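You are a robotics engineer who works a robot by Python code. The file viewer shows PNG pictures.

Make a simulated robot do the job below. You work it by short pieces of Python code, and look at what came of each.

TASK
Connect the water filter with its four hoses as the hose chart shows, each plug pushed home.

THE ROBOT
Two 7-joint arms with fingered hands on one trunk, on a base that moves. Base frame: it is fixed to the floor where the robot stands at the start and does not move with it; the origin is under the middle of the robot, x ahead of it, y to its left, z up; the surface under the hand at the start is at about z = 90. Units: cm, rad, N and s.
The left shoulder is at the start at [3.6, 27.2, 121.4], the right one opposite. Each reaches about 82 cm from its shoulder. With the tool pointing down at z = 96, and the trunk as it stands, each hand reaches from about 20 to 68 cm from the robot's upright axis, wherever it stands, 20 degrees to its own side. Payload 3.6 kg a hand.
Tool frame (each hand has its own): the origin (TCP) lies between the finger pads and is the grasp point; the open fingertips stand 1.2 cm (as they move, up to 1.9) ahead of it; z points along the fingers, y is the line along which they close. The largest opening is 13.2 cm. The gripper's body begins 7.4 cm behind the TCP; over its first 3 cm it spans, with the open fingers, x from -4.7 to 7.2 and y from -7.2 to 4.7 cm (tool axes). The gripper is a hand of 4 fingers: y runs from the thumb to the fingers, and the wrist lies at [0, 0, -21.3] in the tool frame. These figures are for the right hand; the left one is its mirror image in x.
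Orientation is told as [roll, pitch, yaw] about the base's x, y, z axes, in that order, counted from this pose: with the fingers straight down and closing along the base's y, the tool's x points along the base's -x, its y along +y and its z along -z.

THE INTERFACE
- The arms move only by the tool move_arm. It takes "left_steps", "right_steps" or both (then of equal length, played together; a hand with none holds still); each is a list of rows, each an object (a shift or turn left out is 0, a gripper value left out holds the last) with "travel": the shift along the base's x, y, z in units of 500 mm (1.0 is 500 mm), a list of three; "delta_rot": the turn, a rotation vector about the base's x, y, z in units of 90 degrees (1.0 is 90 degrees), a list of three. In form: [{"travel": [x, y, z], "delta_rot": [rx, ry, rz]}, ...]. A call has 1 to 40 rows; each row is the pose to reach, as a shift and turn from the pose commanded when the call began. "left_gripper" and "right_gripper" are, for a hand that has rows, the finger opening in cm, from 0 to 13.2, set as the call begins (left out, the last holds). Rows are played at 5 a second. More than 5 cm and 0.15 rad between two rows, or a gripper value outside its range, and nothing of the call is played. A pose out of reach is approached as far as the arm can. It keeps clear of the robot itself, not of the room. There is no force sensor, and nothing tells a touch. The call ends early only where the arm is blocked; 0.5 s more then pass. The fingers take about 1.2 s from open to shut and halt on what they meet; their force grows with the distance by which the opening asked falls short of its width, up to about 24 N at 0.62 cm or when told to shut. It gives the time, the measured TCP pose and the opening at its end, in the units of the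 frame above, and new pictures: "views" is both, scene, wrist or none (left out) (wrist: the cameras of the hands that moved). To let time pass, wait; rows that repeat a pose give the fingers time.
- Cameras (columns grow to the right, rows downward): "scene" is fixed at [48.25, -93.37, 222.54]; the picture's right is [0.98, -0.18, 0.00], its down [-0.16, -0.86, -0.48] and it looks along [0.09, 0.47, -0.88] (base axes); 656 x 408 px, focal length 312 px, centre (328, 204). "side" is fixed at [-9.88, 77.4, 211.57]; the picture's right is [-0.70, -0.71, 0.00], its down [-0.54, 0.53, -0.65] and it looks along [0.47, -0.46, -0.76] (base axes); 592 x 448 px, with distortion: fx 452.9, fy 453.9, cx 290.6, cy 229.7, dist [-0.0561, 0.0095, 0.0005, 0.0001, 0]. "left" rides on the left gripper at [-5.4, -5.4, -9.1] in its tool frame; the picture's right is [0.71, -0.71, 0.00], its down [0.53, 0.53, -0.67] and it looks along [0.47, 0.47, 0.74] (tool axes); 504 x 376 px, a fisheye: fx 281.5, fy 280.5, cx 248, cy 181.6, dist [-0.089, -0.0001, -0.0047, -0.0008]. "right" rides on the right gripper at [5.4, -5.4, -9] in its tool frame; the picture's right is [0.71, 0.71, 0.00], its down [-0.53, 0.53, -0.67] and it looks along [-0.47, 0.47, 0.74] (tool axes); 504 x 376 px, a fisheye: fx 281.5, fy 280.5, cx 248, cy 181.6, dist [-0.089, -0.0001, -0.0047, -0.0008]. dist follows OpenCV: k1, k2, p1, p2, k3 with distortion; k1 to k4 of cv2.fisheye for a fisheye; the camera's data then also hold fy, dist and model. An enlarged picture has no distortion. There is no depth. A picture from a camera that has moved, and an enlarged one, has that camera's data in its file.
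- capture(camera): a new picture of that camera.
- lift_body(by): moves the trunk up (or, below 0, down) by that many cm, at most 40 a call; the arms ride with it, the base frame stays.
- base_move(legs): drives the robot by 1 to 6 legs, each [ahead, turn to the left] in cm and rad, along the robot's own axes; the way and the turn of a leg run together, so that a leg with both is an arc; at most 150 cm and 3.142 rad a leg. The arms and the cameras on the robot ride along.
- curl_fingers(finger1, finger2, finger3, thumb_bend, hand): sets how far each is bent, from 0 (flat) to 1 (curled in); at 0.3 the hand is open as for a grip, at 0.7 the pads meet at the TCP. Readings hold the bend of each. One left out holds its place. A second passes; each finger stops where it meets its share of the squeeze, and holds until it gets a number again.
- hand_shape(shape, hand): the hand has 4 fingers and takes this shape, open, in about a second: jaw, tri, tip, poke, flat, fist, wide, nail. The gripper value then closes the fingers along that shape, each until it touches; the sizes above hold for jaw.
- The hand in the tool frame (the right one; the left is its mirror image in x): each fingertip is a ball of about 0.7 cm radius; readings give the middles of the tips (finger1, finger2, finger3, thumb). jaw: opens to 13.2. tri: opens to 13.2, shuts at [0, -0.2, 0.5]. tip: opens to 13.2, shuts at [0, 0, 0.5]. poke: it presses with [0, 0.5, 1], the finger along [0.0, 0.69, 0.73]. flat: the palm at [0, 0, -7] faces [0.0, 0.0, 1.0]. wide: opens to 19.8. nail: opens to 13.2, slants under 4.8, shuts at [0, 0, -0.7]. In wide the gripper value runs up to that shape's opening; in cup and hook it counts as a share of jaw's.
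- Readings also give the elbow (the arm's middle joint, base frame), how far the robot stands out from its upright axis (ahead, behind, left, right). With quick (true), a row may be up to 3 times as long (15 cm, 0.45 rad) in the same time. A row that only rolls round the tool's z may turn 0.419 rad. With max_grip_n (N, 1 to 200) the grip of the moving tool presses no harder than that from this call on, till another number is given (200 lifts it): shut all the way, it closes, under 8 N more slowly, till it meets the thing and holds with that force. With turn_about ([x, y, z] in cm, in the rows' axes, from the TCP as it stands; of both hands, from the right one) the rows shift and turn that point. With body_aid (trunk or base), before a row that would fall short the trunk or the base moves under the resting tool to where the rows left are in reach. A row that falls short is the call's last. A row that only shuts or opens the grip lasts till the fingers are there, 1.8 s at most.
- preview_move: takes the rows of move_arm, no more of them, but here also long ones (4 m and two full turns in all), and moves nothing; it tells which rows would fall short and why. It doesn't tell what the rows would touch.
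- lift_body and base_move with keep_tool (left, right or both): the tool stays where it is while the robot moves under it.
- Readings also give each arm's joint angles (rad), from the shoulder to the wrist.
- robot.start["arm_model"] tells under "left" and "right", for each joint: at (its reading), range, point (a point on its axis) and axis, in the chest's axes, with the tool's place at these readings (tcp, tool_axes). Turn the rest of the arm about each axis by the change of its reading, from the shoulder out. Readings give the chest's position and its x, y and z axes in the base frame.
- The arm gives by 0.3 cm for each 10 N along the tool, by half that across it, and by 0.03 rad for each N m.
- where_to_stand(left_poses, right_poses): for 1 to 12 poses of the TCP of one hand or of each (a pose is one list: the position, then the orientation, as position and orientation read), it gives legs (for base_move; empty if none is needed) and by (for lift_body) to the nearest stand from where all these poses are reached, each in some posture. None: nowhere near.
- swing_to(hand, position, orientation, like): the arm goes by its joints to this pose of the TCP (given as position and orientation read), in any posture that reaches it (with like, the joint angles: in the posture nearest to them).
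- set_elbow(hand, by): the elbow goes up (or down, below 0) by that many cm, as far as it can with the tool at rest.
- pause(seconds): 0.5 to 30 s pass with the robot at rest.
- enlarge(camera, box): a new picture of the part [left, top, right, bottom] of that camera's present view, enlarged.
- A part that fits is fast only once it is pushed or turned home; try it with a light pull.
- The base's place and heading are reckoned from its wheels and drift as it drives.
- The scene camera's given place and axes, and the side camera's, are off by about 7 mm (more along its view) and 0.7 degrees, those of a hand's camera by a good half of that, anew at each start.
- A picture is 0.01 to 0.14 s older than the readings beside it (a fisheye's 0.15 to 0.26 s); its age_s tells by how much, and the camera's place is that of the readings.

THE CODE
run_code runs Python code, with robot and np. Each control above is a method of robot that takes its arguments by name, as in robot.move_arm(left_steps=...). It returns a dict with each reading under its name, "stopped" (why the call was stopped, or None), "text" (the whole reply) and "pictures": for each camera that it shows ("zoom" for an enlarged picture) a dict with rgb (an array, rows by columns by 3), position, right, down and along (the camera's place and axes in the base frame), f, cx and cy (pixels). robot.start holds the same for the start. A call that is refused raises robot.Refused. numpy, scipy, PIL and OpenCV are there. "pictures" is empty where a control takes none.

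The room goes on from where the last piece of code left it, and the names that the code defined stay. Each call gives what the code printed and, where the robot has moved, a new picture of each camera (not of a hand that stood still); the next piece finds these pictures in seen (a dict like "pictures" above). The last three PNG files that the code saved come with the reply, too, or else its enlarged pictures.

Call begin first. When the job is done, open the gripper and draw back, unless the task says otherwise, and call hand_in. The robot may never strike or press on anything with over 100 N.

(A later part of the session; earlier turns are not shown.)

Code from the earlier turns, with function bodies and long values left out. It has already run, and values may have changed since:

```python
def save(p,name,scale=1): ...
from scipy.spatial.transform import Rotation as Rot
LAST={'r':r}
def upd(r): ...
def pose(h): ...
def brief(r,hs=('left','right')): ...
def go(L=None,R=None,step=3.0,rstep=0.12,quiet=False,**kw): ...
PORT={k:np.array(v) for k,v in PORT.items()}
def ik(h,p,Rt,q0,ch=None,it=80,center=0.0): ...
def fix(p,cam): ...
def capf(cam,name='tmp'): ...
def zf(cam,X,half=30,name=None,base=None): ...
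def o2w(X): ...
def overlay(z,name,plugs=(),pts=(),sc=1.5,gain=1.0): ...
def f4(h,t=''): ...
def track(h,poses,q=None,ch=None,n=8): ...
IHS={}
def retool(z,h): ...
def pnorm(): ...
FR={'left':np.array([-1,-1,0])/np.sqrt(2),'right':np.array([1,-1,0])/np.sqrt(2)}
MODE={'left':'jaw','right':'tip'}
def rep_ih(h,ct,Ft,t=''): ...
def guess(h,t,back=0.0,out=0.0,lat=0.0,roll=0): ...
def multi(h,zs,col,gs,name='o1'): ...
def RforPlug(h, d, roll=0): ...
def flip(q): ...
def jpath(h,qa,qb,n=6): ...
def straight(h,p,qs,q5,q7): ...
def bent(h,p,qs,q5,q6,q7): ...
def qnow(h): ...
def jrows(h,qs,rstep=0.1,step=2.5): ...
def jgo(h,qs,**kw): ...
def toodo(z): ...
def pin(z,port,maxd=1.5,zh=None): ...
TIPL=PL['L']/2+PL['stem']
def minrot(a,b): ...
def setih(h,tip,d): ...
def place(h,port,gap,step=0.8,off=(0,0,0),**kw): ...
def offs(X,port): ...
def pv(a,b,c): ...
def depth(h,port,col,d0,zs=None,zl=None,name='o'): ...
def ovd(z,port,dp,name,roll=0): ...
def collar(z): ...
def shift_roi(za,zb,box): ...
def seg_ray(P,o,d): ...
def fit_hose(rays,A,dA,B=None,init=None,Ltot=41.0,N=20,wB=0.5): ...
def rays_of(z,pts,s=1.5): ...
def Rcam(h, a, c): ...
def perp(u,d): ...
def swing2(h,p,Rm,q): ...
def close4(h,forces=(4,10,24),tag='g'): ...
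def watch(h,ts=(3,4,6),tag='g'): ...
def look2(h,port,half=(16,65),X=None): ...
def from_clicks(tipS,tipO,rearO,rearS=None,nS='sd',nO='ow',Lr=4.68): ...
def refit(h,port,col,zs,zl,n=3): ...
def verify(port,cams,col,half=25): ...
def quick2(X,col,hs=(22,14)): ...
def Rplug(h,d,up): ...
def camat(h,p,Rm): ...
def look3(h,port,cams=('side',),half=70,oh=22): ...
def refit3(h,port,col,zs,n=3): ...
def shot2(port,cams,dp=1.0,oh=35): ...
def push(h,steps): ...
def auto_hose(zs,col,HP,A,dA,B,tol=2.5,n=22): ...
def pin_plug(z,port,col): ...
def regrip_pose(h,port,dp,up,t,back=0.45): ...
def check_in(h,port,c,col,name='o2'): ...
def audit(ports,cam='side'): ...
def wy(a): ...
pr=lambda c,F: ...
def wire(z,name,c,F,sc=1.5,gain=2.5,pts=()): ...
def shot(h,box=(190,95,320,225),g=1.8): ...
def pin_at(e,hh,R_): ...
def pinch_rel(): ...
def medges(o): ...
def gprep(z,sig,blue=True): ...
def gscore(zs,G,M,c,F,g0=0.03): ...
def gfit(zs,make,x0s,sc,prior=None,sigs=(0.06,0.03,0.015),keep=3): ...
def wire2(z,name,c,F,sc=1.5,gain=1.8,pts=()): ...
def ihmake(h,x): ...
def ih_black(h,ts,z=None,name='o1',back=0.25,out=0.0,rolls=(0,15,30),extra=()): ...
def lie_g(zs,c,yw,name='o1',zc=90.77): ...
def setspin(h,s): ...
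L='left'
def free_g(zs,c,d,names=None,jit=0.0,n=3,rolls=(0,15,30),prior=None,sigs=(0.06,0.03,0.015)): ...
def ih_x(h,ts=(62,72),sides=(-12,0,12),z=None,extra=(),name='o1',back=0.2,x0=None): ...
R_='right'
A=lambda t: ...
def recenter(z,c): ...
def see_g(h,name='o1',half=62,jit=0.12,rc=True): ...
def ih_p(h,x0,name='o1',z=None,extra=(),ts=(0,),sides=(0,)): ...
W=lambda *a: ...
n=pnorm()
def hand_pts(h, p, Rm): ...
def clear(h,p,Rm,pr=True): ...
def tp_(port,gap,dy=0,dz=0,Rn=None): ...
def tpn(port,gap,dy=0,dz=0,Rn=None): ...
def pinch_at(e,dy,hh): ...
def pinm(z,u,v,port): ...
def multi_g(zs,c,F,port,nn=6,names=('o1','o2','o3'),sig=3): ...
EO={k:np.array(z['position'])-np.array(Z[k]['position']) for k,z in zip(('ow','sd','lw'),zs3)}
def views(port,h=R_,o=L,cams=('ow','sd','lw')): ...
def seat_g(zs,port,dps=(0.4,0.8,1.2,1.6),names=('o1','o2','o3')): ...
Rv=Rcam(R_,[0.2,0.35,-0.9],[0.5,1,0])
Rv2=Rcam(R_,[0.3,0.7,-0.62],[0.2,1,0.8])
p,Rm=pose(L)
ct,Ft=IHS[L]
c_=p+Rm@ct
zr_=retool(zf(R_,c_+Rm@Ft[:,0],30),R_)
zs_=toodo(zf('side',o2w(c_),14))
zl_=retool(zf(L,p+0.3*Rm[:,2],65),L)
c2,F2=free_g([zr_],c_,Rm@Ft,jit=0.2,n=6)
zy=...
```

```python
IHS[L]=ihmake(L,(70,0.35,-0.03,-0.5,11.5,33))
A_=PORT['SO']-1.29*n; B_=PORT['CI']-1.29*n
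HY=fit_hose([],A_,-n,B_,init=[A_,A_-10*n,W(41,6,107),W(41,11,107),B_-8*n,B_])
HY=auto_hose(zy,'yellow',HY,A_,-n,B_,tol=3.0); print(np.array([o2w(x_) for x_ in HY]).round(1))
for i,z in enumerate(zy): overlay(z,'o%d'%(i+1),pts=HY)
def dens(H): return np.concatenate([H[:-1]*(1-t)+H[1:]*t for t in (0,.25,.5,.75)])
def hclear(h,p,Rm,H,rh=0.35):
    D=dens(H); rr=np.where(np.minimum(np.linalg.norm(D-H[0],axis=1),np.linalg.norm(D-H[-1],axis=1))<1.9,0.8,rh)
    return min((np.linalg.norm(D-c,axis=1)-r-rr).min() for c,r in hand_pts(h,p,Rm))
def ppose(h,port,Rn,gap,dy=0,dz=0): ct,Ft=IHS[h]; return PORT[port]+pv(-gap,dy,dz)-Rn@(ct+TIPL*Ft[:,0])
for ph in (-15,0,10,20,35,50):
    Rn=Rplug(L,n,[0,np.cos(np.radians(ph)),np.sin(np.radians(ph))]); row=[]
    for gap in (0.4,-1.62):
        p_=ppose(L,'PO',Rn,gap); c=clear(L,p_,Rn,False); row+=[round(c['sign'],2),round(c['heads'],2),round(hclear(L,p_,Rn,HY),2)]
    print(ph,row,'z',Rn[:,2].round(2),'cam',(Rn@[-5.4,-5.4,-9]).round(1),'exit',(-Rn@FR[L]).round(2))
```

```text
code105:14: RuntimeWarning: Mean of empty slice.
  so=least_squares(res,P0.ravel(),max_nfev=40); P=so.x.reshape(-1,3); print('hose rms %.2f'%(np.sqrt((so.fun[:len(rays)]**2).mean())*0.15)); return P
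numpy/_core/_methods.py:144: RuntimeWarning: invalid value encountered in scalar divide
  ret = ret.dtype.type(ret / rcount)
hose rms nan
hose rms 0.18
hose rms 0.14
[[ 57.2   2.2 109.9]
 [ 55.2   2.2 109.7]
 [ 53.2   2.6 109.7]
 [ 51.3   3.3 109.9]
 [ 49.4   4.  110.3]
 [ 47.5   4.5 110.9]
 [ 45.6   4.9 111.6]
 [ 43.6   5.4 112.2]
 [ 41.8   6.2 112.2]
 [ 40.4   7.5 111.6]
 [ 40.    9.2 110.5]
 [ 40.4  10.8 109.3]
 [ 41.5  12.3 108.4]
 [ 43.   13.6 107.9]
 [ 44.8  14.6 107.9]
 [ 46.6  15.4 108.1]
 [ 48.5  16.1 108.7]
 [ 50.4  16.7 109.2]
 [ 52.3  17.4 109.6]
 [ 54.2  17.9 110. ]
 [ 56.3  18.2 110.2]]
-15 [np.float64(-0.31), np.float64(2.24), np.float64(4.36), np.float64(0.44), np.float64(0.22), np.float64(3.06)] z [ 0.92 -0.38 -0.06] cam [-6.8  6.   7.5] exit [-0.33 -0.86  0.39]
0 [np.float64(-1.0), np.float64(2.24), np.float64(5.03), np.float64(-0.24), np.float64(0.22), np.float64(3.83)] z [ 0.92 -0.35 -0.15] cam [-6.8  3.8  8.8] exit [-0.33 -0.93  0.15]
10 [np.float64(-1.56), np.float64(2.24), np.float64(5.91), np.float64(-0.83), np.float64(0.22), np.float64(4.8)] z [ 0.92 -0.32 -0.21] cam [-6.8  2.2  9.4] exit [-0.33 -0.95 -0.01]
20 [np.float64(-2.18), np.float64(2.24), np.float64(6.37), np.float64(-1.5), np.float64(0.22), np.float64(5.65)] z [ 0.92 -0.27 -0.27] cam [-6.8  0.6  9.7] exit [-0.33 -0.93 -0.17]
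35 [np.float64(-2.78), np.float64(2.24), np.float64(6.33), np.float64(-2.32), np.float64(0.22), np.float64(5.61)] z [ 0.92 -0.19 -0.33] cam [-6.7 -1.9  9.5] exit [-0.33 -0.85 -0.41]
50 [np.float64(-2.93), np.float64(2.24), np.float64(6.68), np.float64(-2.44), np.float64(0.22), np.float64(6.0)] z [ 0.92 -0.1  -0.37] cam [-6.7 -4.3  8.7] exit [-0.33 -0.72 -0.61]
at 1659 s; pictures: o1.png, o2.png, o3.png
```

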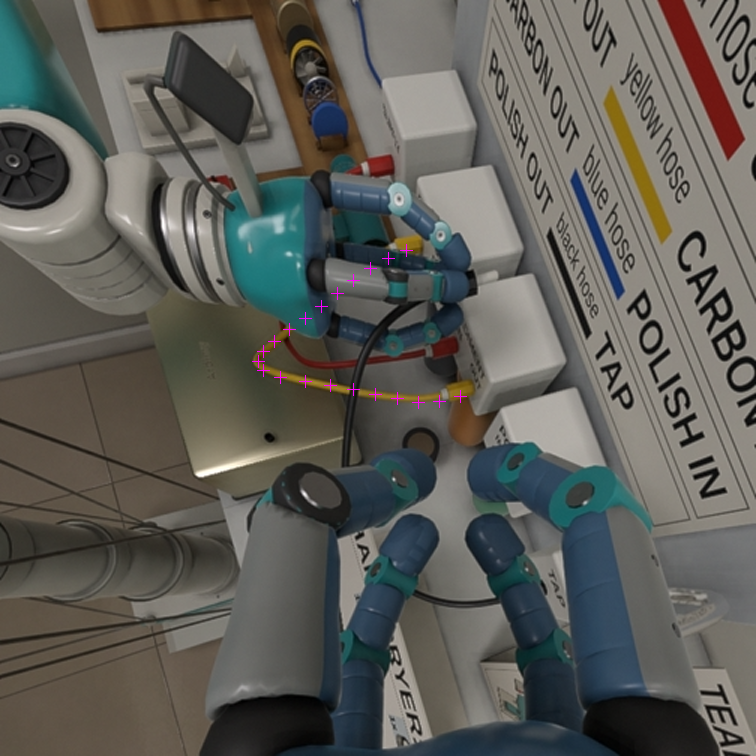

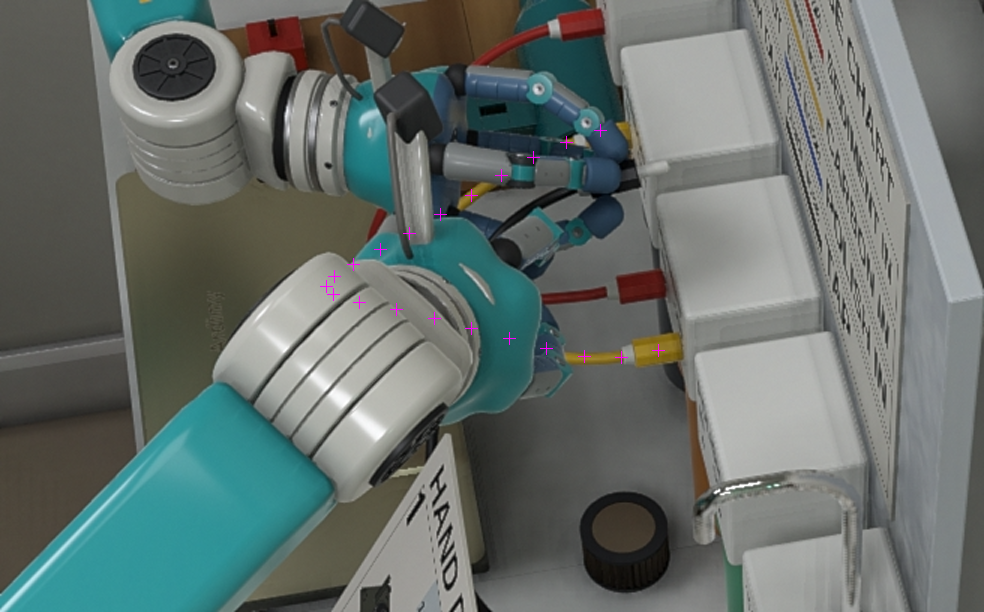

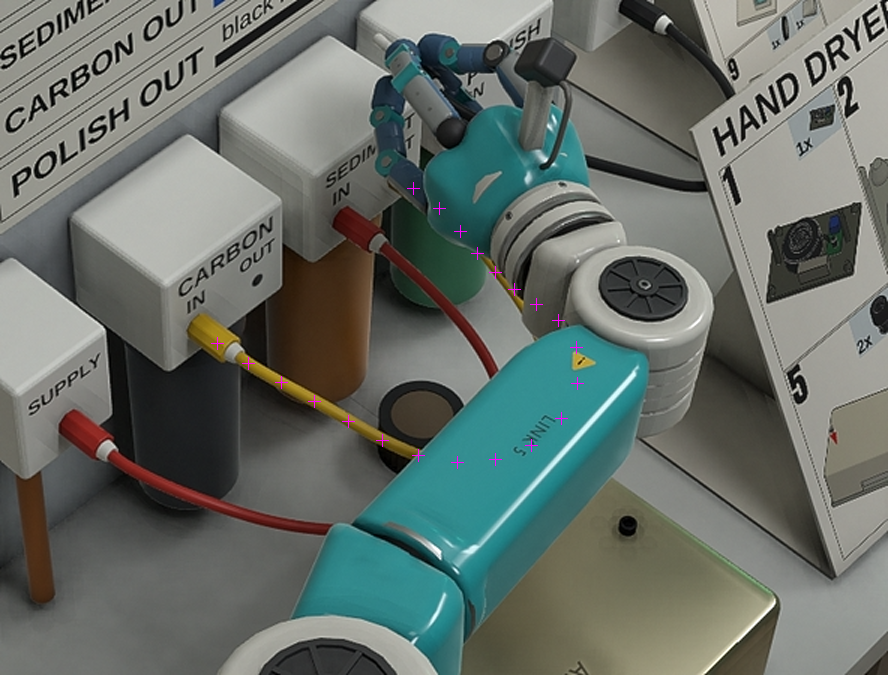

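```python
for yaw in (0,3,5):
  for ph in (-20,-30,-40,-55,-70):
    Rn=Rot.from_euler('z',-yaw,degrees=True).as_matrix()@Rplug(L,n,[0,np.cos(np.radians(ph)),np.sin(np.radians(ph))]); row=[]
    for gap in (0.4,-1.62):
        p_=ppose(L,'PO',Rn,gap); c=clear(L,p_,Rn,False); row+=[float(round(c['sign'],2)),float(round(hclear(L,p_,Rn,HY),2))]
    q,e,mar,P=ik(L,p_,Rn,qnow(L),center=0.1)
    print(yaw,ph,row,'z',Rn[:,2].round(2),'cam',(Rn@[-5.4,-5.4,-9]).round(1),'exit',(-Rn@FR[L]).round(2),q.round(2),'elb',o2w(P[3]).round(),'wr',o2w(P[5]).round())
```

```text
0 -20 [-0.13, 4.34, 0.61, 3.04] z [ 0.92 -0.38 -0.02] cam [-6.8  6.6  7. ] exit [-0.33 -0.82  0.46] [ 1.31 -0.02 -1.33  0.94 -0.43 -0.83 -1.65] elb [ 24.  24. 117.] wr [ 37.  -1. 111.]
0 -30 [0.17, 4.58, 0.86, 3.35] z [ 0.92 -0.38  0.04] cam [-6.8  7.7  5.7] exit [-0.33 -0.73  0.6 ] [ 1.26 -0.04 -1.29  0.9  -0.59 -0.82 -1.42] elb [ 23.  24. 116.] wr [ 37.  -1. 109.]
0 -40 [0.27, 3.6, 0.97, 3.71] z [ 0.92 -0.36  0.11] cam [-6.9  8.6  4.3] exit [-0.33 -0.62  0.72] [ 1.23 -0.08 -1.27  0.83 -0.75 -0.82 -1.18] elb [ 22.  23. 115.] wr [ 37.  -1. 108.]
0 -55 [-0.02, 1.23, 0.27, 1.01] z [ 0.92 -0.32  0.2 ] cam [-6.9  9.4  1.9] exit [-0.33 -0.41  0.85] [ 1.2  -0.16 -1.25  0.68 -0.95 -0.86 -0.78] elb [ 21.  21. 114.] wr [ 37.  -2. 106.]
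0 -70 [-0.77, 1.14, -1.31, 0.33] z [ 0.92 -0.26  0.28] cam [-6.9  9.6 -0.7] exit [-0.33 -0.18  0.93] [ 1.23 -0.32 -1.25  0.37 -1.12 -0.9  -0.33] elb [ 19.  17. 114.] wr [ 37.  -3. 104.]
3 -20 [0.57, 3.14, 1.52, 1.8] z [ 0.9  -0.43 -0.02] cam [-6.5  7.   7. ] exit [-0.37 -0.81  0.46] [ 1.29  0.02 -1.32  0.97 -0.45 -0.77 -1.65] elb [ 24.  25. 117.] wr [ 37.   0. 111.]
3 -30 [0.86, 3.39, 1.75, 2.16] z [ 0.9  -0.43  0.04] cam [-6.4  8.1  5.7] exit [-0.37 -0.71  0.6 ] [ 1.24 -0.01 -1.28  0.93 -0.62 -0.76 -1.42] elb [ 24.  25. 115.] wr [ 37.   0. 109.]
3 -40 [1.06, 3.27, 1.87, 2.97] z [ 0.9  -0.41  0.11] cam [-6.4  9.   4.3] exit [-0.36 -0.6   0.72] [ 1.2  -0.05 -1.25  0.87 -0.79 -0.76 -1.17] elb [ 23.  24. 114.] wr [ 37.   0. 108.]
3 -55 [0.88, 0.68, 1.28, 0.58] z [ 0.91 -0.37  0.2 ] cam [-6.4  9.8  1.9] exit [-0.35 -0.39  0.85] [ 1.18 -0.12 -1.23  0.74 -1.   -0.8  -0.77] elb [ 22.  22. 113.] wr [ 37.  -1. 106.]
3 -70 [0.23, 0.46, -0.23, -0.33] z [ 0.91 -0.31  0.28] cam [-6.4  9.9 -0.7] exit [-0.34 -0.16  0.93] [ 1.19 -0.24 -1.23  0.51 -1.15 -0.87 -0.35] elb [ 20.  19. 114.] wr [ 37.  -2. 104.]
5 -20 [1.05, 2.32, 2.12, 0.97] z [ 0.89 -0.46 -0.02] cam [-6.2  7.2  7. ] exit [-0.4  -0.79  0.46] [ 1.28  0.04 -1.31  0.99 -0.47 -0.73 -1.65] elb [ 24.  26. 117.] wr [ 38.   1. 111.]
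5 -30 [1.33, 2.58, 2.35, 1.38] z [ 0.89 -0.46  0.04] cam [-6.1  8.3  5.7] exit [-0.39 -0.7   0.6 ] [ 1.23  0.01 -1.26  0.95 -0.65 -0.71 -1.42] elb [ 24.  26. 115.] wr [ 38.   1. 109.]
5 -40 [1.52, 3.1, 2.46, 2.24] z [ 0.89 -0.44  0.11] cam [-6.1  9.2  4.3] exit [-0.38 -0.58  0.72] [ 1.19 -0.02 -1.23  0.9  -0.82 -0.72 -1.16] elb [ 23.  25. 114.] wr [ 38.   1. 108.]
5 -55 [1.47, 0.36, 1.98, 0.38] z [ 0.89 -0.4   0.2 ] cam [-6.  10.   1.9] exit [-0.37 -0.38  0.85] [ 1.16 -0.1  -1.21  0.77 -1.04 -0.76 -0.76] elb [ 22.  23. 113.] wr [ 38.   0. 106.]
5 -70 [0.89, 0.06, 0.51, -0.73] z [ 0.9  -0.34  0.28] cam [-6.  10.1 -0.7] exit [-0.35 -0.15  0.93] [ 1.17 -0.21 -1.22  0.57 -1.19 -0.84 -0.35] elb [ 20.  20. 113.] wr [ 38.  -1. 104.]
at 1659 s; pictures: none, as the robot has not moved
```

```python
RP=Rot.from_euler('z',-4,degrees=True).as_matrix()@Rplug(L,n,[0,np.cos(np.radians(-20)),np.sin(np.radians(-20))])
WP=[(0.9,7,11),(0.8,3.5,7),(0.8,3,4),(0.7,2,1.8),(0.6,0.8,0.5),(0.5,0,0)]
for a in WP:
    p_=ppose(L,'PO',RP,*a); c=clear(L,p_,RP,False); print(a,o2w(p_).round(1),round(c['sign'],2),round(c['heads'],2),round(hclear(L,p_,RP,HY),2))
track(L,[(ppose(L,'PO',RP,*a),RP) for a in WP[::2]])
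go(R=(W(48,-13,136),Rv),step=2.5,quiet=True)
for a in WP[:3]:
    r=go(L=(ppose(L,'PO',RP,*a),RP),step=1.2,rstep=0.06,quiet=True)
    if r['stopped']: break
brief(LAST['r'],[L]); f4(L)
save(capf(R_,'r'),'right.png',2); zf('side',(49,-6,112),60,'zs'); zf('scene',(49,-6,112),36,'zc')
```

```text
(0.9, 7, 11) [ 54.2  -1.4 121.5] 5.4 5.31 5.53
(0.8, 3.5, 7) [ 54.3  -4.9 117.5] 1.29 2.96 3.39
(0.8, 3, 4) [ 54.4  -5.4 114.5] 1.11 2.56 1.82
(0.7, 2, 1.8) [ 54.5  -6.4 112.3] 1.15 2.46 1.61
(0.6, 0.8, 0.5) [ 54.6  -7.6 111. ] 1.16 2.36 2.26
(0.5, 0, 0) [ 54.7  -8.4 110.5] 0.76 2.26 2.8
left [ 46.1  -1.6 121.5] [ 1.37  0.38 -1.23  1.54 -0.14 -0.94 -1.91] err 0.0 margin 0.68 elbow [ 19.  36. 122.] wrist [ 27.   8. 122.]
left [ 46.3  -5.6 114.5] [ 1.31  0.21 -1.32  1.32 -0.31 -0.9  -1.76] err 0.0 margin 0.59 elbow [ 18.  31. 119.] wrist [ 27.   4. 115.]
left [ 46.5  -7.8 111. ] [ 1.3   0.1  -1.37  1.16 -0.4  -0.86 -1.66] err 0.0 margin 0.49 elbow [ 18.  28. 117.] wrist [ 27.   2. 112.]
left [ 46.04  -5.66 114.39] [-88.4, -17.6, 63.4] open 0.82 q [1.23, 0.18, -1.2, 1.34, -0.34, -0.88, -1.9] elb [18.0, 31.0, 116.0]
 open 0.82 [0.68, 0.64, 0.63, 0.69] [[-1.06, 0.05, 0.57], [0.04, 1.75, 0.55], [1.79, 0.02, 0.62], [-0.05, -0.9, 0.67]]
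at 1665 s; pictures: scene, right, left, side, right.png, zs.png, zc.png
```

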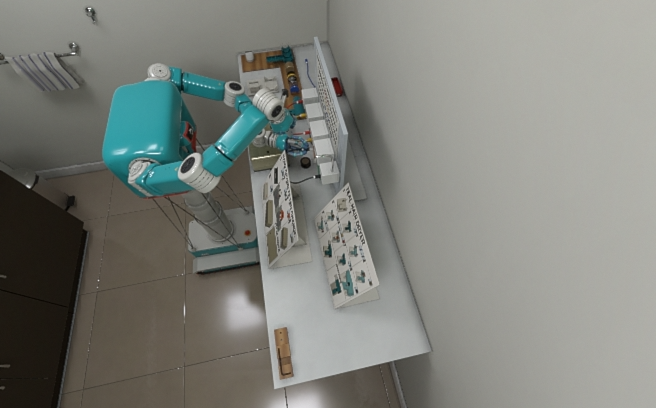

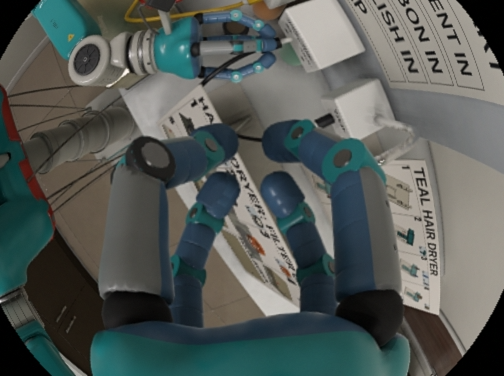

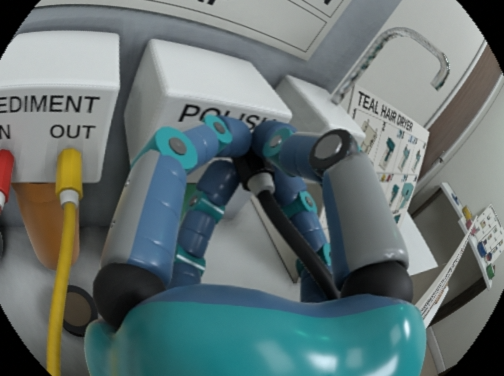

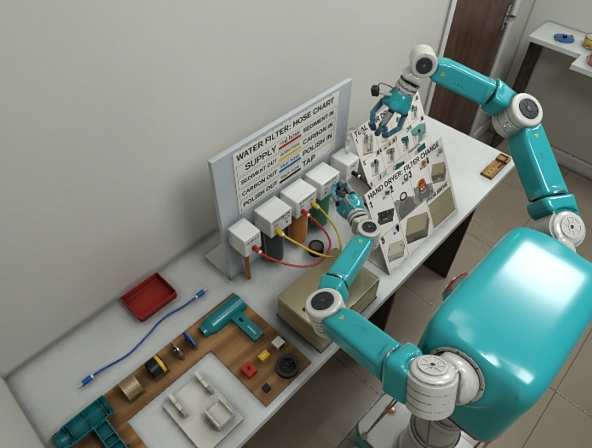

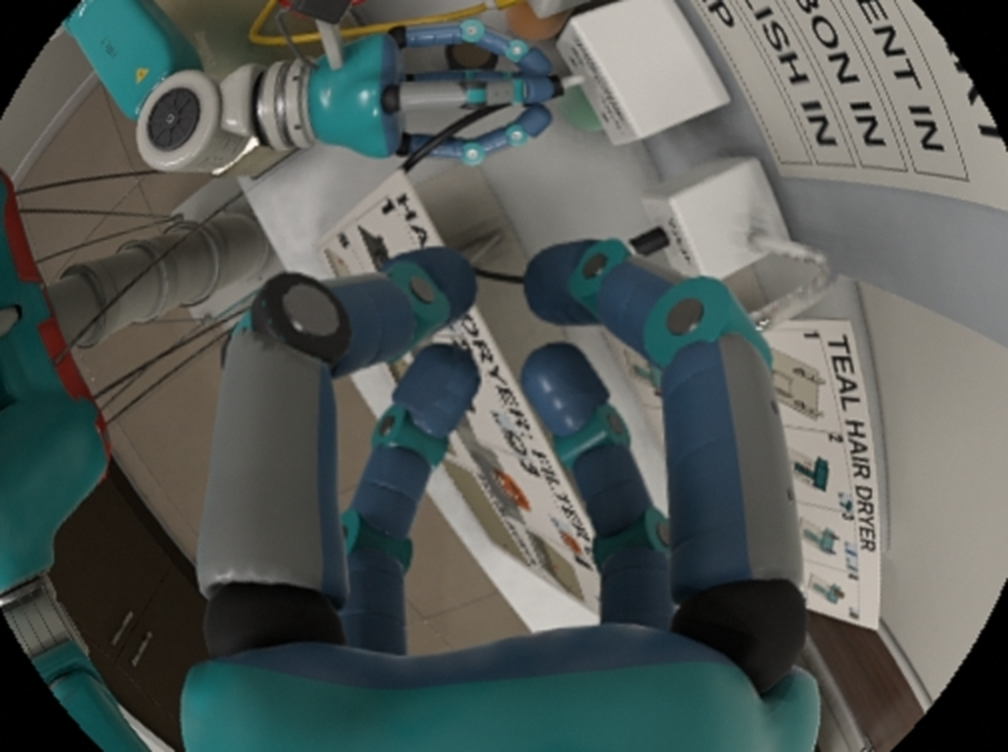

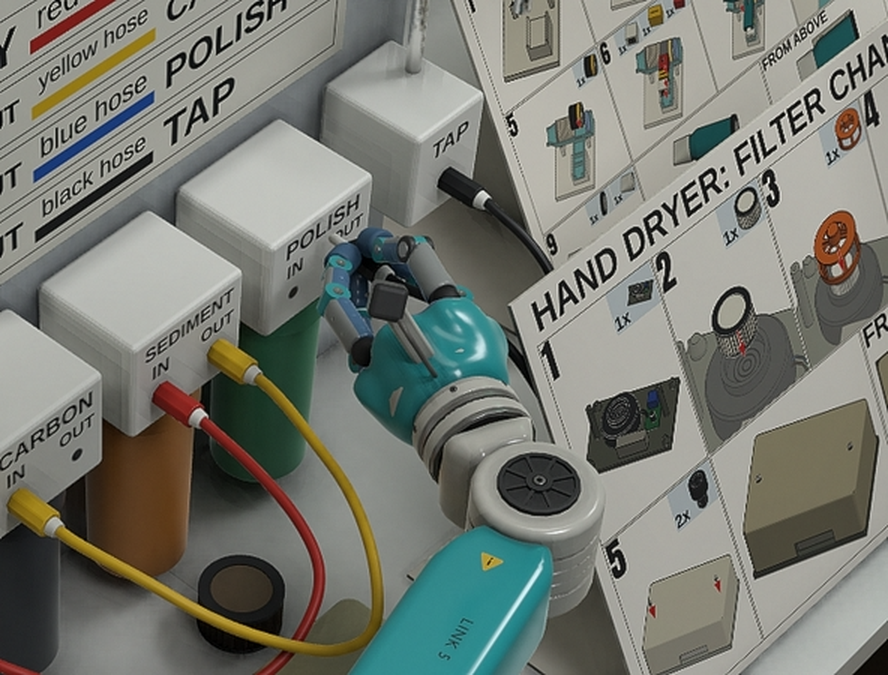

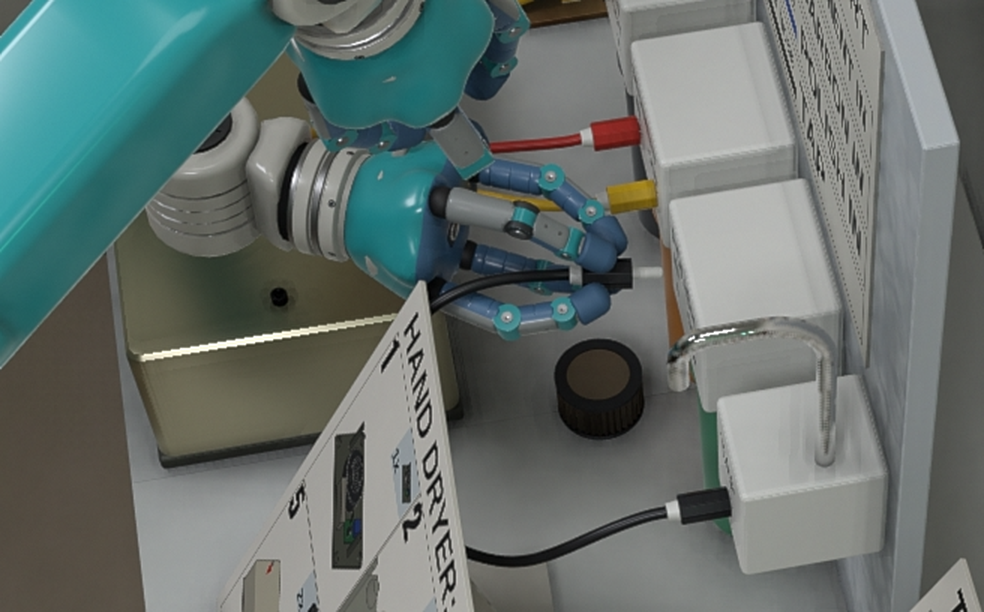

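```python
import inspect
print(WP, pose(L), IHS[L])
```

```text
[(0.9, 7, 11), (0.8, 3.5, 7), (0.8, 3, 4), (0.7, 2, 1.8), (0.6, 0.8, 0.5), (0.5, 0, 0)] (array([ 46.04,  -5.66, 114.39]), array([[-0.43,  0.11,  0.9 ],
       [-0.85,  0.28, -0.44],
       [-0.3 , -0.95, -0.03]])) (array([0.25, 0.46, 0.82]), array([[-0.38, -0.18,  0.91],
       [ 0.1 , -0.98, -0.15],
       [ 0.92,  0.03,  0.39]]))
at 1665 s; pictures: none, as the robot has not moved
```

```python
for a in WP[3:]:
    go(L=(ppose(L,'PO',RP,*a),RP),step=0.7)
f4(L)
zs=views('PO',cams=('ow','sc','sd'))
for z,nm in zip(zs,('o1','o2','o3')):
    p,Rm=pose(L); wire2(z,nm,p+Rm@IHS[L][0],Rm@IHS[L][1],pts=[PORT['PO']])
print(EO)
```

```text
left [ 46.51  -6.63 112.5 ] [-88.4, -17.4, 63.4] open 0.82 q [1.21, 0.13, -1.21, 1.25, -0.4, -0.84, -1.85] elb [17.0, 30.0, 115.0]
left [ 46.47  -7.59 110.95] [-88.9, -17.1, 63.4] open 0.82 q [1.19, 0.09, -1.22, 1.18, -0.47, -0.82, -1.8] elb [17.0, 29.0, 115.0]
left [ 46.56  -8.65 110.65] [-88.7, -17.4, 63.1] open 0.82 q [1.2, 0.05, -1.23, 1.12, -0.48, -0.8, -1.79] elb [16.0, 28.0, 115.0]
 open 0.82 [0.68, 0.64, 0.63, 0.69] [[-1.06, 0.05, 0.57], [0.04, 1.75, 0.55], [1.79, 0.02, 0.62], [-0.05, -0.9, 0.67]]
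{'ow': array([ 0.  , -0.02,  0.02]), 'sd': array([ 0.  , -0.01,  0.01]), 'lw': array([ 0.  , -0.08,  0.1 ])}
at 1668 s; pictures: scene, left, side, o1.png, o2.png, o3.png
```

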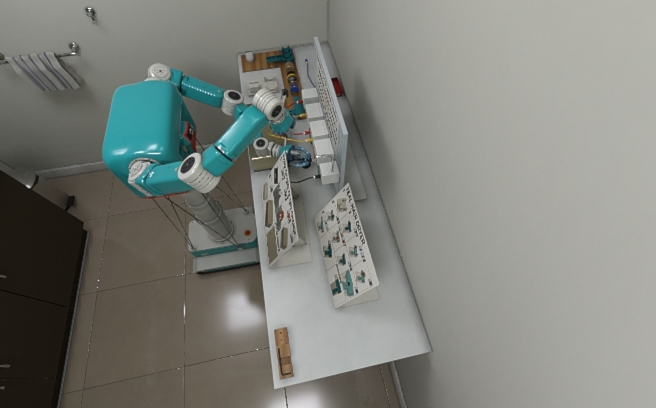

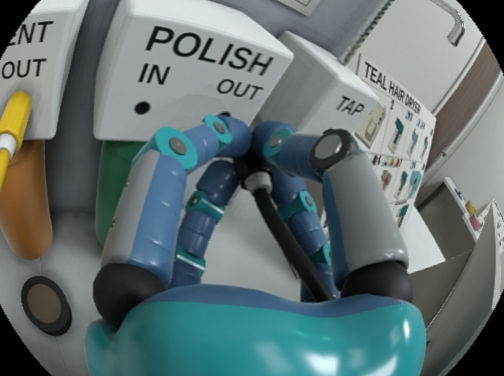

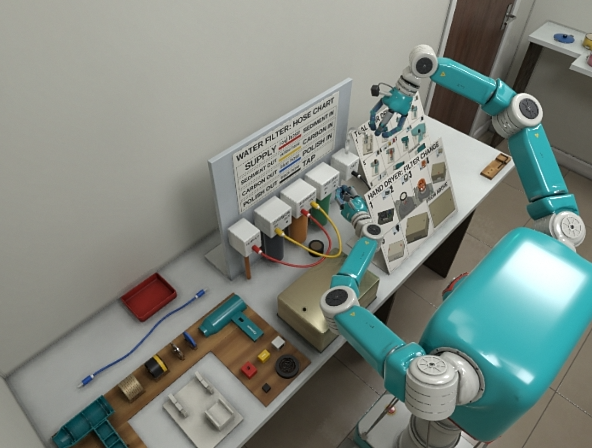

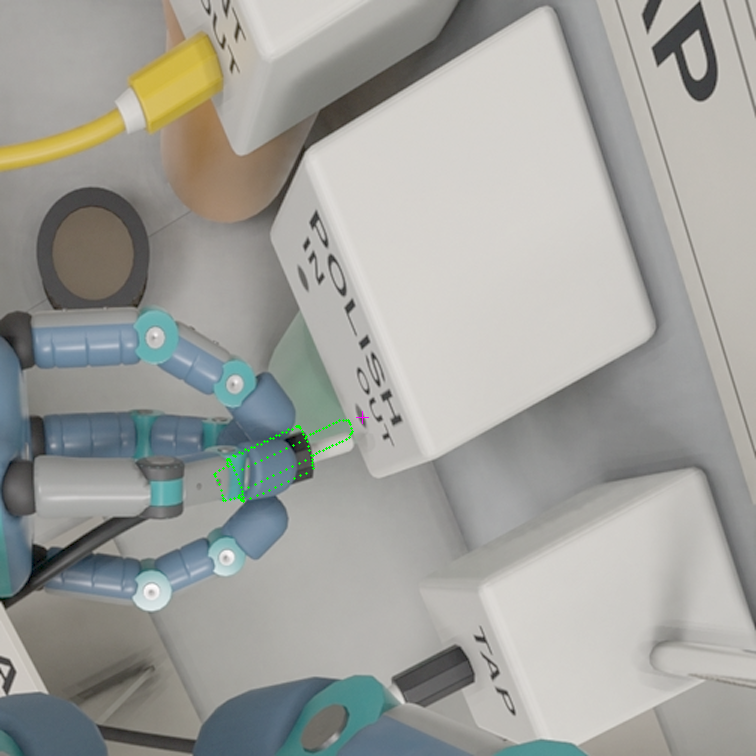

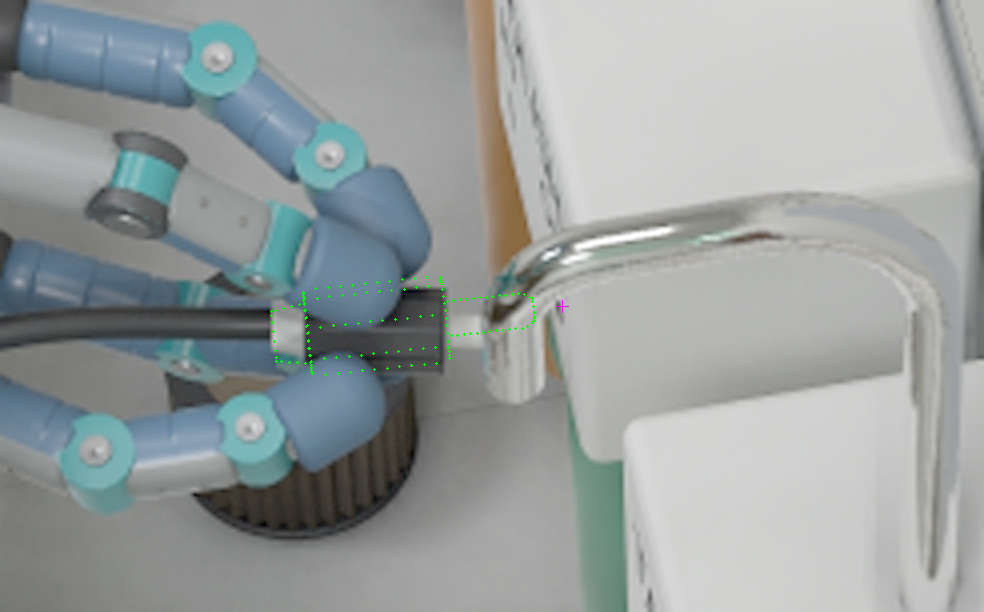

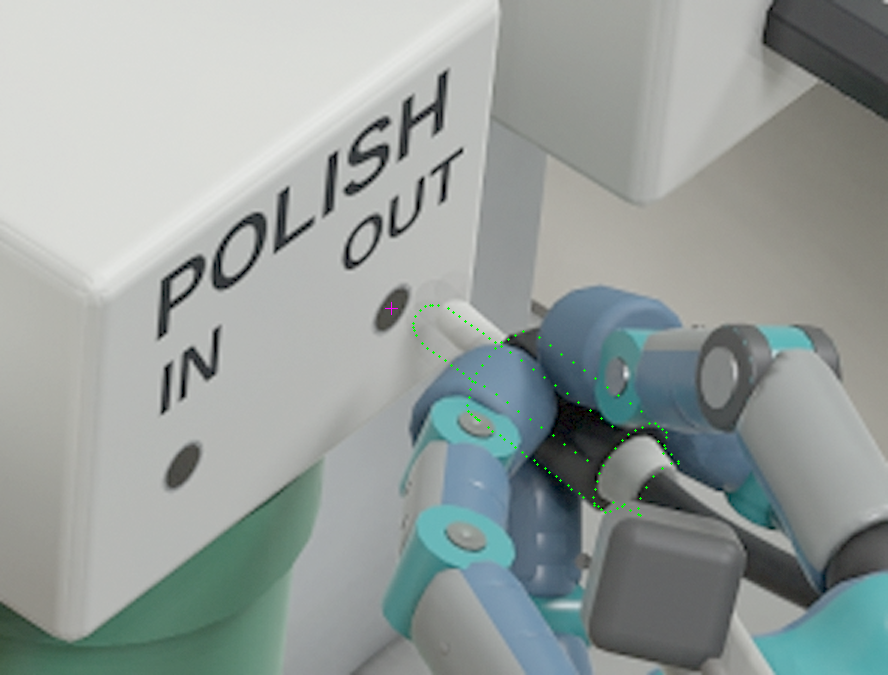

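```python
zs2=[pinm(zs[0],360,416,'PO'),zs[1],pinm(zs[2],392,309,'PO')]
p,Rm=pose(L); c=p+Rm@IHS[L][0]+pv(0,-0.25,0); F=Rm@IHS[L][1]
F=Rot.from_euler('z',-5,degrees=True).as_matrix()@F
c2,F2,of=multi_g([zs2[0],zs2[2],zs2[1]],c,F,'PO',nn=10)
```

```text
tip offs [-0.61 -0.55  0.  ] dir [-12.3  -2.8] score 209
at 1668 s; pictures: o1.png, o2.png, o3.png
```

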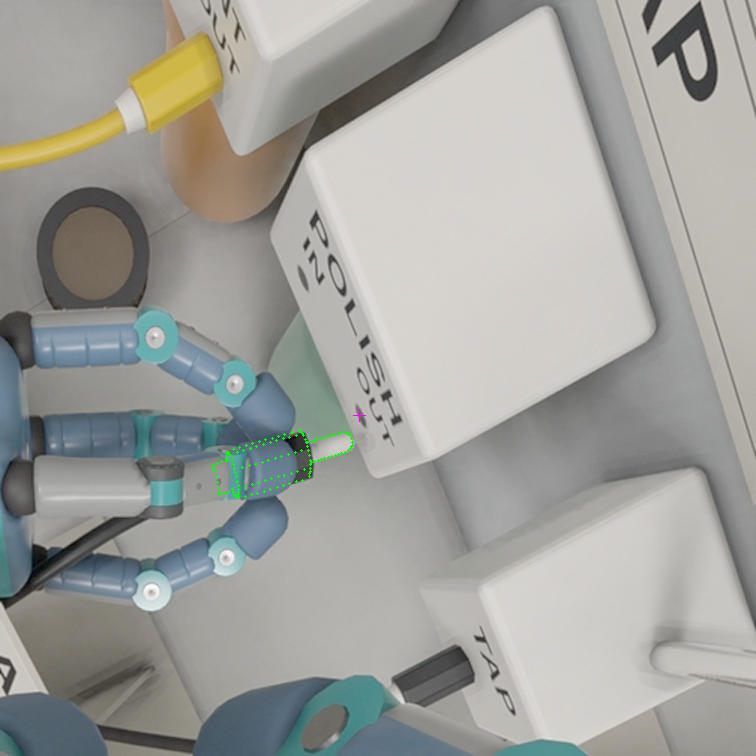

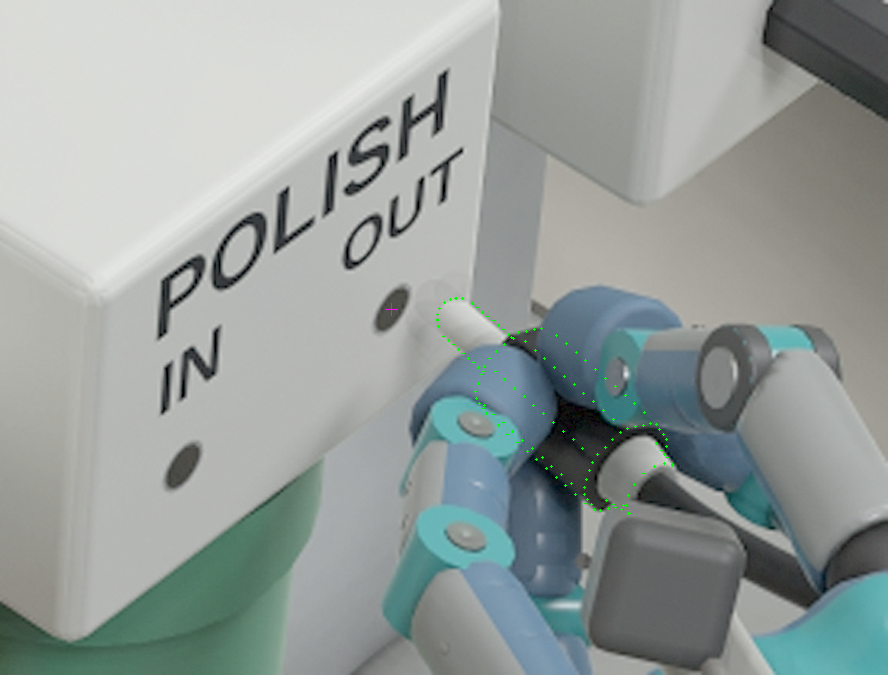

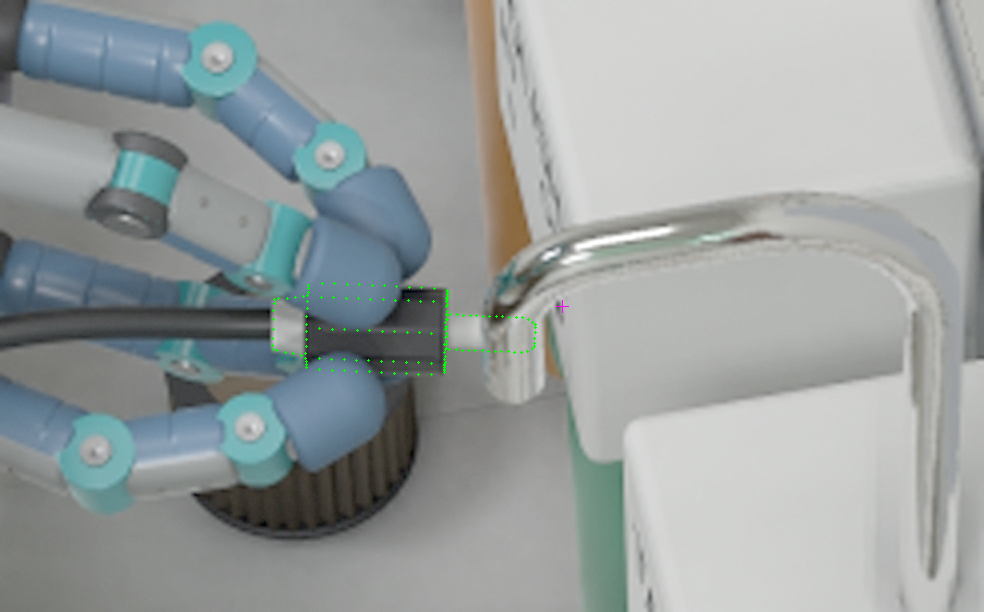

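```python
p,Rm=pose(L); IHS[L]=(Rm.T@(c2-p),Rm.T@F2); rep_ih(L,*IHS[L])
n=pnorm()
def Rfix(h,Rm,yawres=0,roll=0,pitres=0):
    d=Rm@IHS[h][1][:,0]; t=Rot.from_euler('z',yawres,degrees=True).apply(n); t=t*np.cos(np.radians(pitres))+np.array([0,0,np.sin(np.radians(pitres))])
    ax=np.cross(d,t); R1=Rot.from_rotvec(ax/np.linalg.norm(ax)*np.arcsin(np.linalg.norm(ax))).as_matrix()@Rm
    return Rot.from_rotvec(t*np.radians(roll)).as_matrix()@R1
for yr in (0,-3,-6):
  for ro in (-20,-10,0,10):
    Rn=Rfix(L,Rm,yr,ro)
    o=[]
    for g in (0.5,-1.62):
        pp=ppose(L,'PO',Rn,g); cl=clear(L,pp,Rn,pr=False); o.append((round(cl['sign'],2),round(cl['heads'],2),round(hclear(L,pp,Rn,HY),2)))
    print(yr,ro,o,Rn[:,2].round(2))
print(clear(L,p,Rm))
```

```text
left  tilt 76.1 side 5.3 | back 0.31 out 0.01 lat -0.52 | roll 1 tip [-0.37  0.72  3.66]
0 -20 [(np.float64(-1.78), np.float64(2.56), np.float64(4.57)), (np.float64(-1.38), np.float64(0.44), np.float64(4.58))] [ 0.97 -0.22  0.11]
0 -10 [(np.float64(-1.66), np.float64(2.56), np.float64(5.69)), (np.float64(-1.24), np.float64(0.44), np.float64(4.95))] [ 0.97 -0.24  0.07]
0 0 [(np.float64(-1.77), np.float64(2.56), np.float64(5.97)), (np.float64(-1.24), np.float64(0.44), np.float64(5.27))] [ 0.97 -0.25  0.02]
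0 10 [(np.float64(-1.92), np.float64(2.56), np.float64(6.44)), (np.float64(-1.46), np.float64(0.44), np.float64(5.79))] [ 0.97 -0.25 -0.02]
-3 -20 [(np.float64(-0.89), np.float64(2.48), np.float64(4.02)), (np.float64(-0.42), np.float64(0.36), np.float64(4.08))] [ 0.96 -0.27  0.11]
-3 -10 [(np.float64(-0.85), np.float64(2.49), np.float64(5.3)), (np.float64(-0.25), np.float64(0.37), np.float64(4.61))] [ 0.96 -0.29  0.07]
-3 0 [(np.float64(-0.93), np.float64(2.49), np.float64(5.6)), (np.float64(-0.36), np.float64(0.37), np.float64(4.92))] [ 0.95 -0.3   0.03]
-3 10 [(np.float64(-1.07), np.float64(2.5), np.float64(6.04)), (np.float64(-0.56), np.float64(0.38), np.float64(4.84))] [ 0.95 -0.3  -0.02]
-6 -20 [(np.float64(-0.03), np.float64(2.4), np.float64(3.54)), (np.float64(0.58), np.float64(0.28), np.float64(3.66))] [ 0.94 -0.32  0.11]
-6 -10 [(np.float64(-0.02), np.float64(2.4), np.float64(4.81)), (np.float64(0.65), np.float64(0.28), np.float64(4.07))] [ 0.94 -0.34  0.07]
-6 0 [(np.float64(-0.13), np.float64(2.42), np.float64(4.98)), (np.float64(0.55), np.float64(0.3), np.float64(3.73))] [ 0.94 -0.35  0.03]
-6 10 [(np.float64(-0.36), np.float64(2.43), np.float64(4.97)), (np.float64(0.35), np.float64(0.31), np.float64(3.6))] [ 0.94 -0.35 -0.02]
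left [ 54.7  -8.5 110.6] {'sign': np.float64(0.69), 'heads': np.float64(2.3), 'panel': 9, 'spout': 9}
{'sign': np.float64(0.691884975813913), 'heads': np.float64(2.3032971346256046), 'panel': 9, 'spout': 9}
at 1668 s; pictures: none, as the robot has not moved
```

```python
Rn=Rfix(L,Rm,-9,-5); pp=ppose(L,'PO',Rn,0.3); clear(L,pp,Rn); print(hclear(L,pp,Rn,HY)); clear(L,ppose(L,'PO',Rn,-0.5),Rn)
go(L=(pp,Rn),step=0.3); f4(L)
zs=views('PO',cams=('ow','sd','sc'))
zs2=[pinm(zs[0],360,416,'PO'),pinm(zs[1],392,309,'PO'),zs[2]]
p,Rm=pose(L)
c2,F2,of=multi_g(zs2,p+Rm@IHS[L][0],Rm@IHS[L][1],'PO',nn=6,names=('o1','o2','o9'))
z=zf('scene',np.array([43,-6,112.]),22); save(z,'o3')
```

```text
left [ 54.9  -8.1 110.4] {'sign': np.float64(0.77), 'heads': np.float64(2.12), 'panel': 9, 'spout': 9}
3.8801550382585934
left [ 55.7  -8.1 110.4] {'sign': np.float64(1.18), 'heads': np.float64(1.32), 'panel': np.float64(8.52), 'spout': 9}
left [ 46.92  -8.29 110.34] [-92.6, -13.2, 67.8] open 0.82 q [1.17, -0.01, -1.2, 1.05, -0.63, -0.84, -1.65] elb [15.0, 26.0, 113.0]
 open 0.82 [0.68, 0.64, 0.63, 0.69] [[-1.06, 0.05, 0.57], [0.04, 1.75, 0.55], [1.79, 0.02, 0.62], [-0.05, -0.9, 0.67]]
tip offs [-0.21 -0.05  0.05] dir [-8.6  0.6] score 203
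Traceback (most recent call last):
  File "code290", line 7, in <module>
    z=zf('scene',np.array([43,-6,112.]),22); save(z,'o3')
                                             ~~~~^^^^^^^^
  File "code1", line 6, in save
    im.save(name)
    ~~~~~~~^^^^^^
ValueError: unknown file extension:
at 1669 s; pictures: scene, left, side, o1.png, o2.png, o9.png
```

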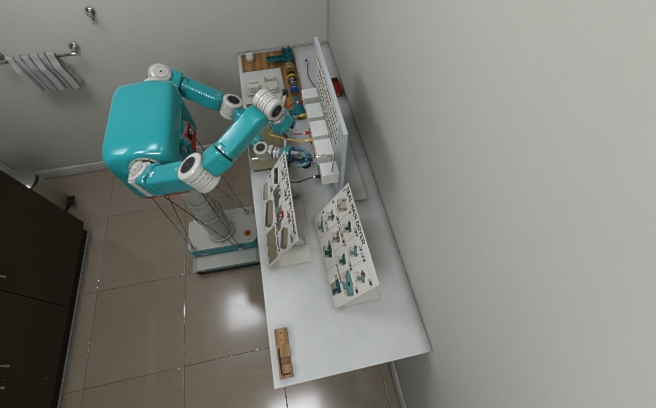

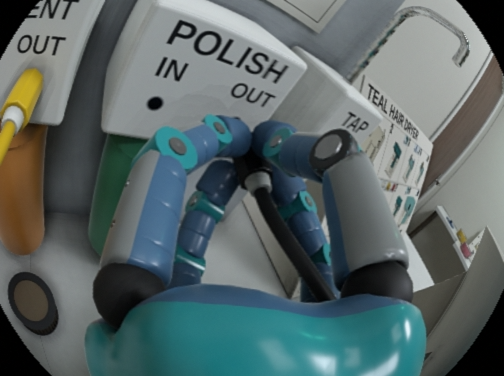

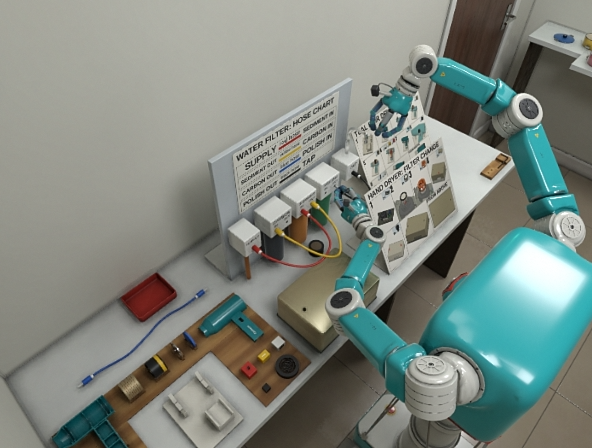

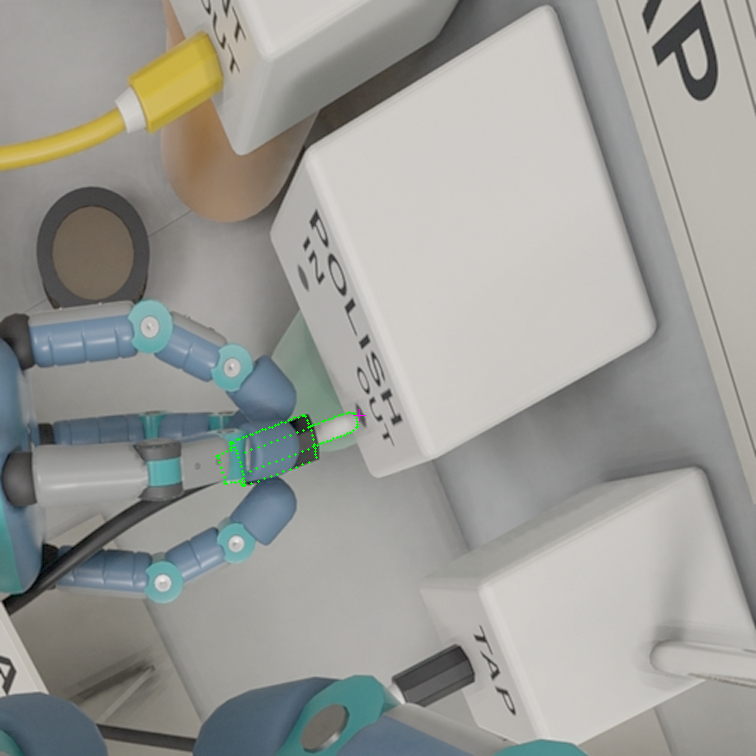

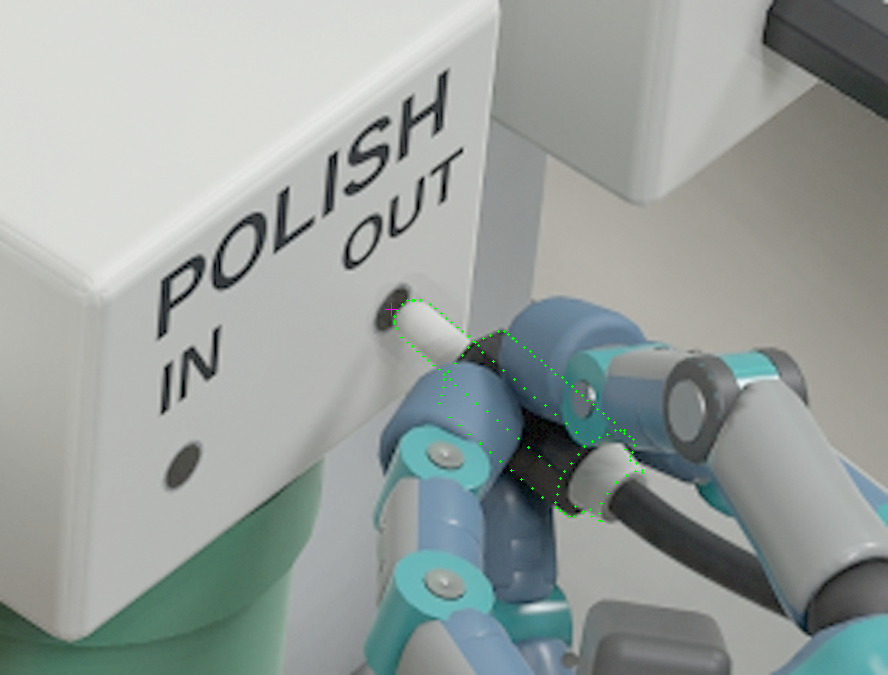

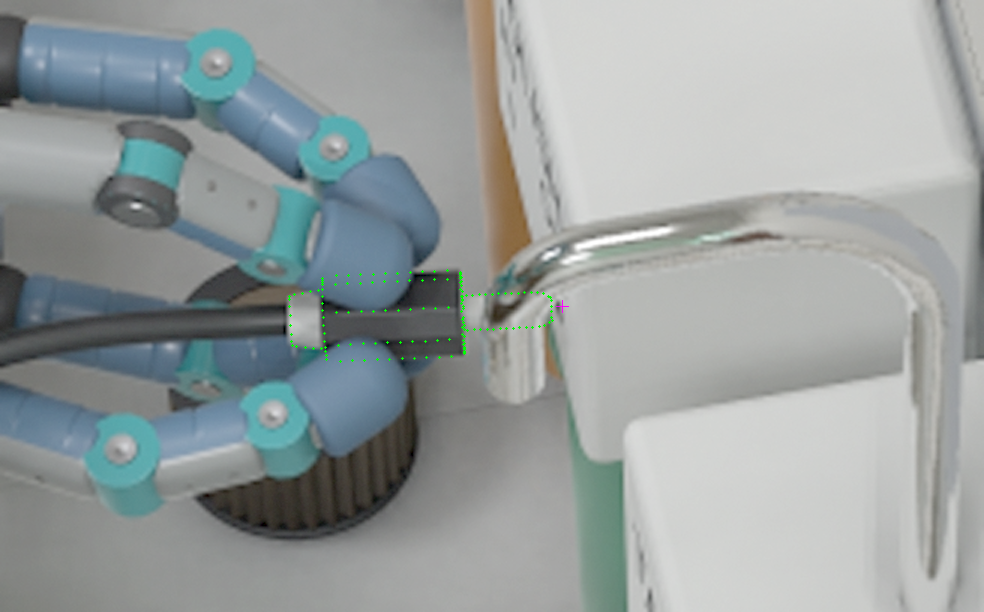

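```python
p,Rm=pose(L); IHS[L]=(Rm.T@(c2-p),Rm.T@F2); rep_ih(L,*IHS[L])
Rn=Rfix(L,Rm,-6.5,0); pp=ppose(L,'PO',Rn,-0.45); clear(L,pp,Rn)
go(L=(pp,Rn),step=0.1); f4(L)
def look_PO(nn=4):
    zs=views('PO',cams=('ow','sd','sc'))
    zs2=[pinm(zs[0],360,416,'PO'),pinm(zs[1],392,309,'PO'),zs[2]]
    p,Rm=pose(L)
    return multi_g(zs2,p+Rm@IHS[L][0],Rm@IHS[L][1],'PO',nn=nn,names=('o1','o2','o9'))
c2,F2,of=look_PO()
z=zf('scene',np.array([43,-6,112.]),22); save(z,'o3.png')
```

```text
left  tilt 76.4 side 6.1 | back 0.27 out 0.10 lat -0.45 | roll 6 tip [-0.36  0.56  3.64]
left [ 55.7  -8.2 110.3] {'sign': np.float64(0.5), 'heads': np.float64(1.39), 'panel': np.float64(8.59), 'spout': 9}
left [ 47.52  -8.47 110.42] [-92.3, -13.1, 69.5] open 0.82 q [1.18, -0.04, -1.19, 1.0, -0.63, -0.86, -1.64] elb [15.0, 25.0, 114.0]
 open 0.82 [0.68, 0.64, 0.63, 0.69] [[-1.06, 0.05, 0.57], [0.04, 1.75, 0.55], [1.79, 0.02, 0.62], [-0.05, -0.9, 0.67]]
tip offs [0.27 0.05 0.04] dir [-5.6 -0.1] score 173
at 1671 s; pictures: scene, left, side, o2.png, o9.png, o3.png
```

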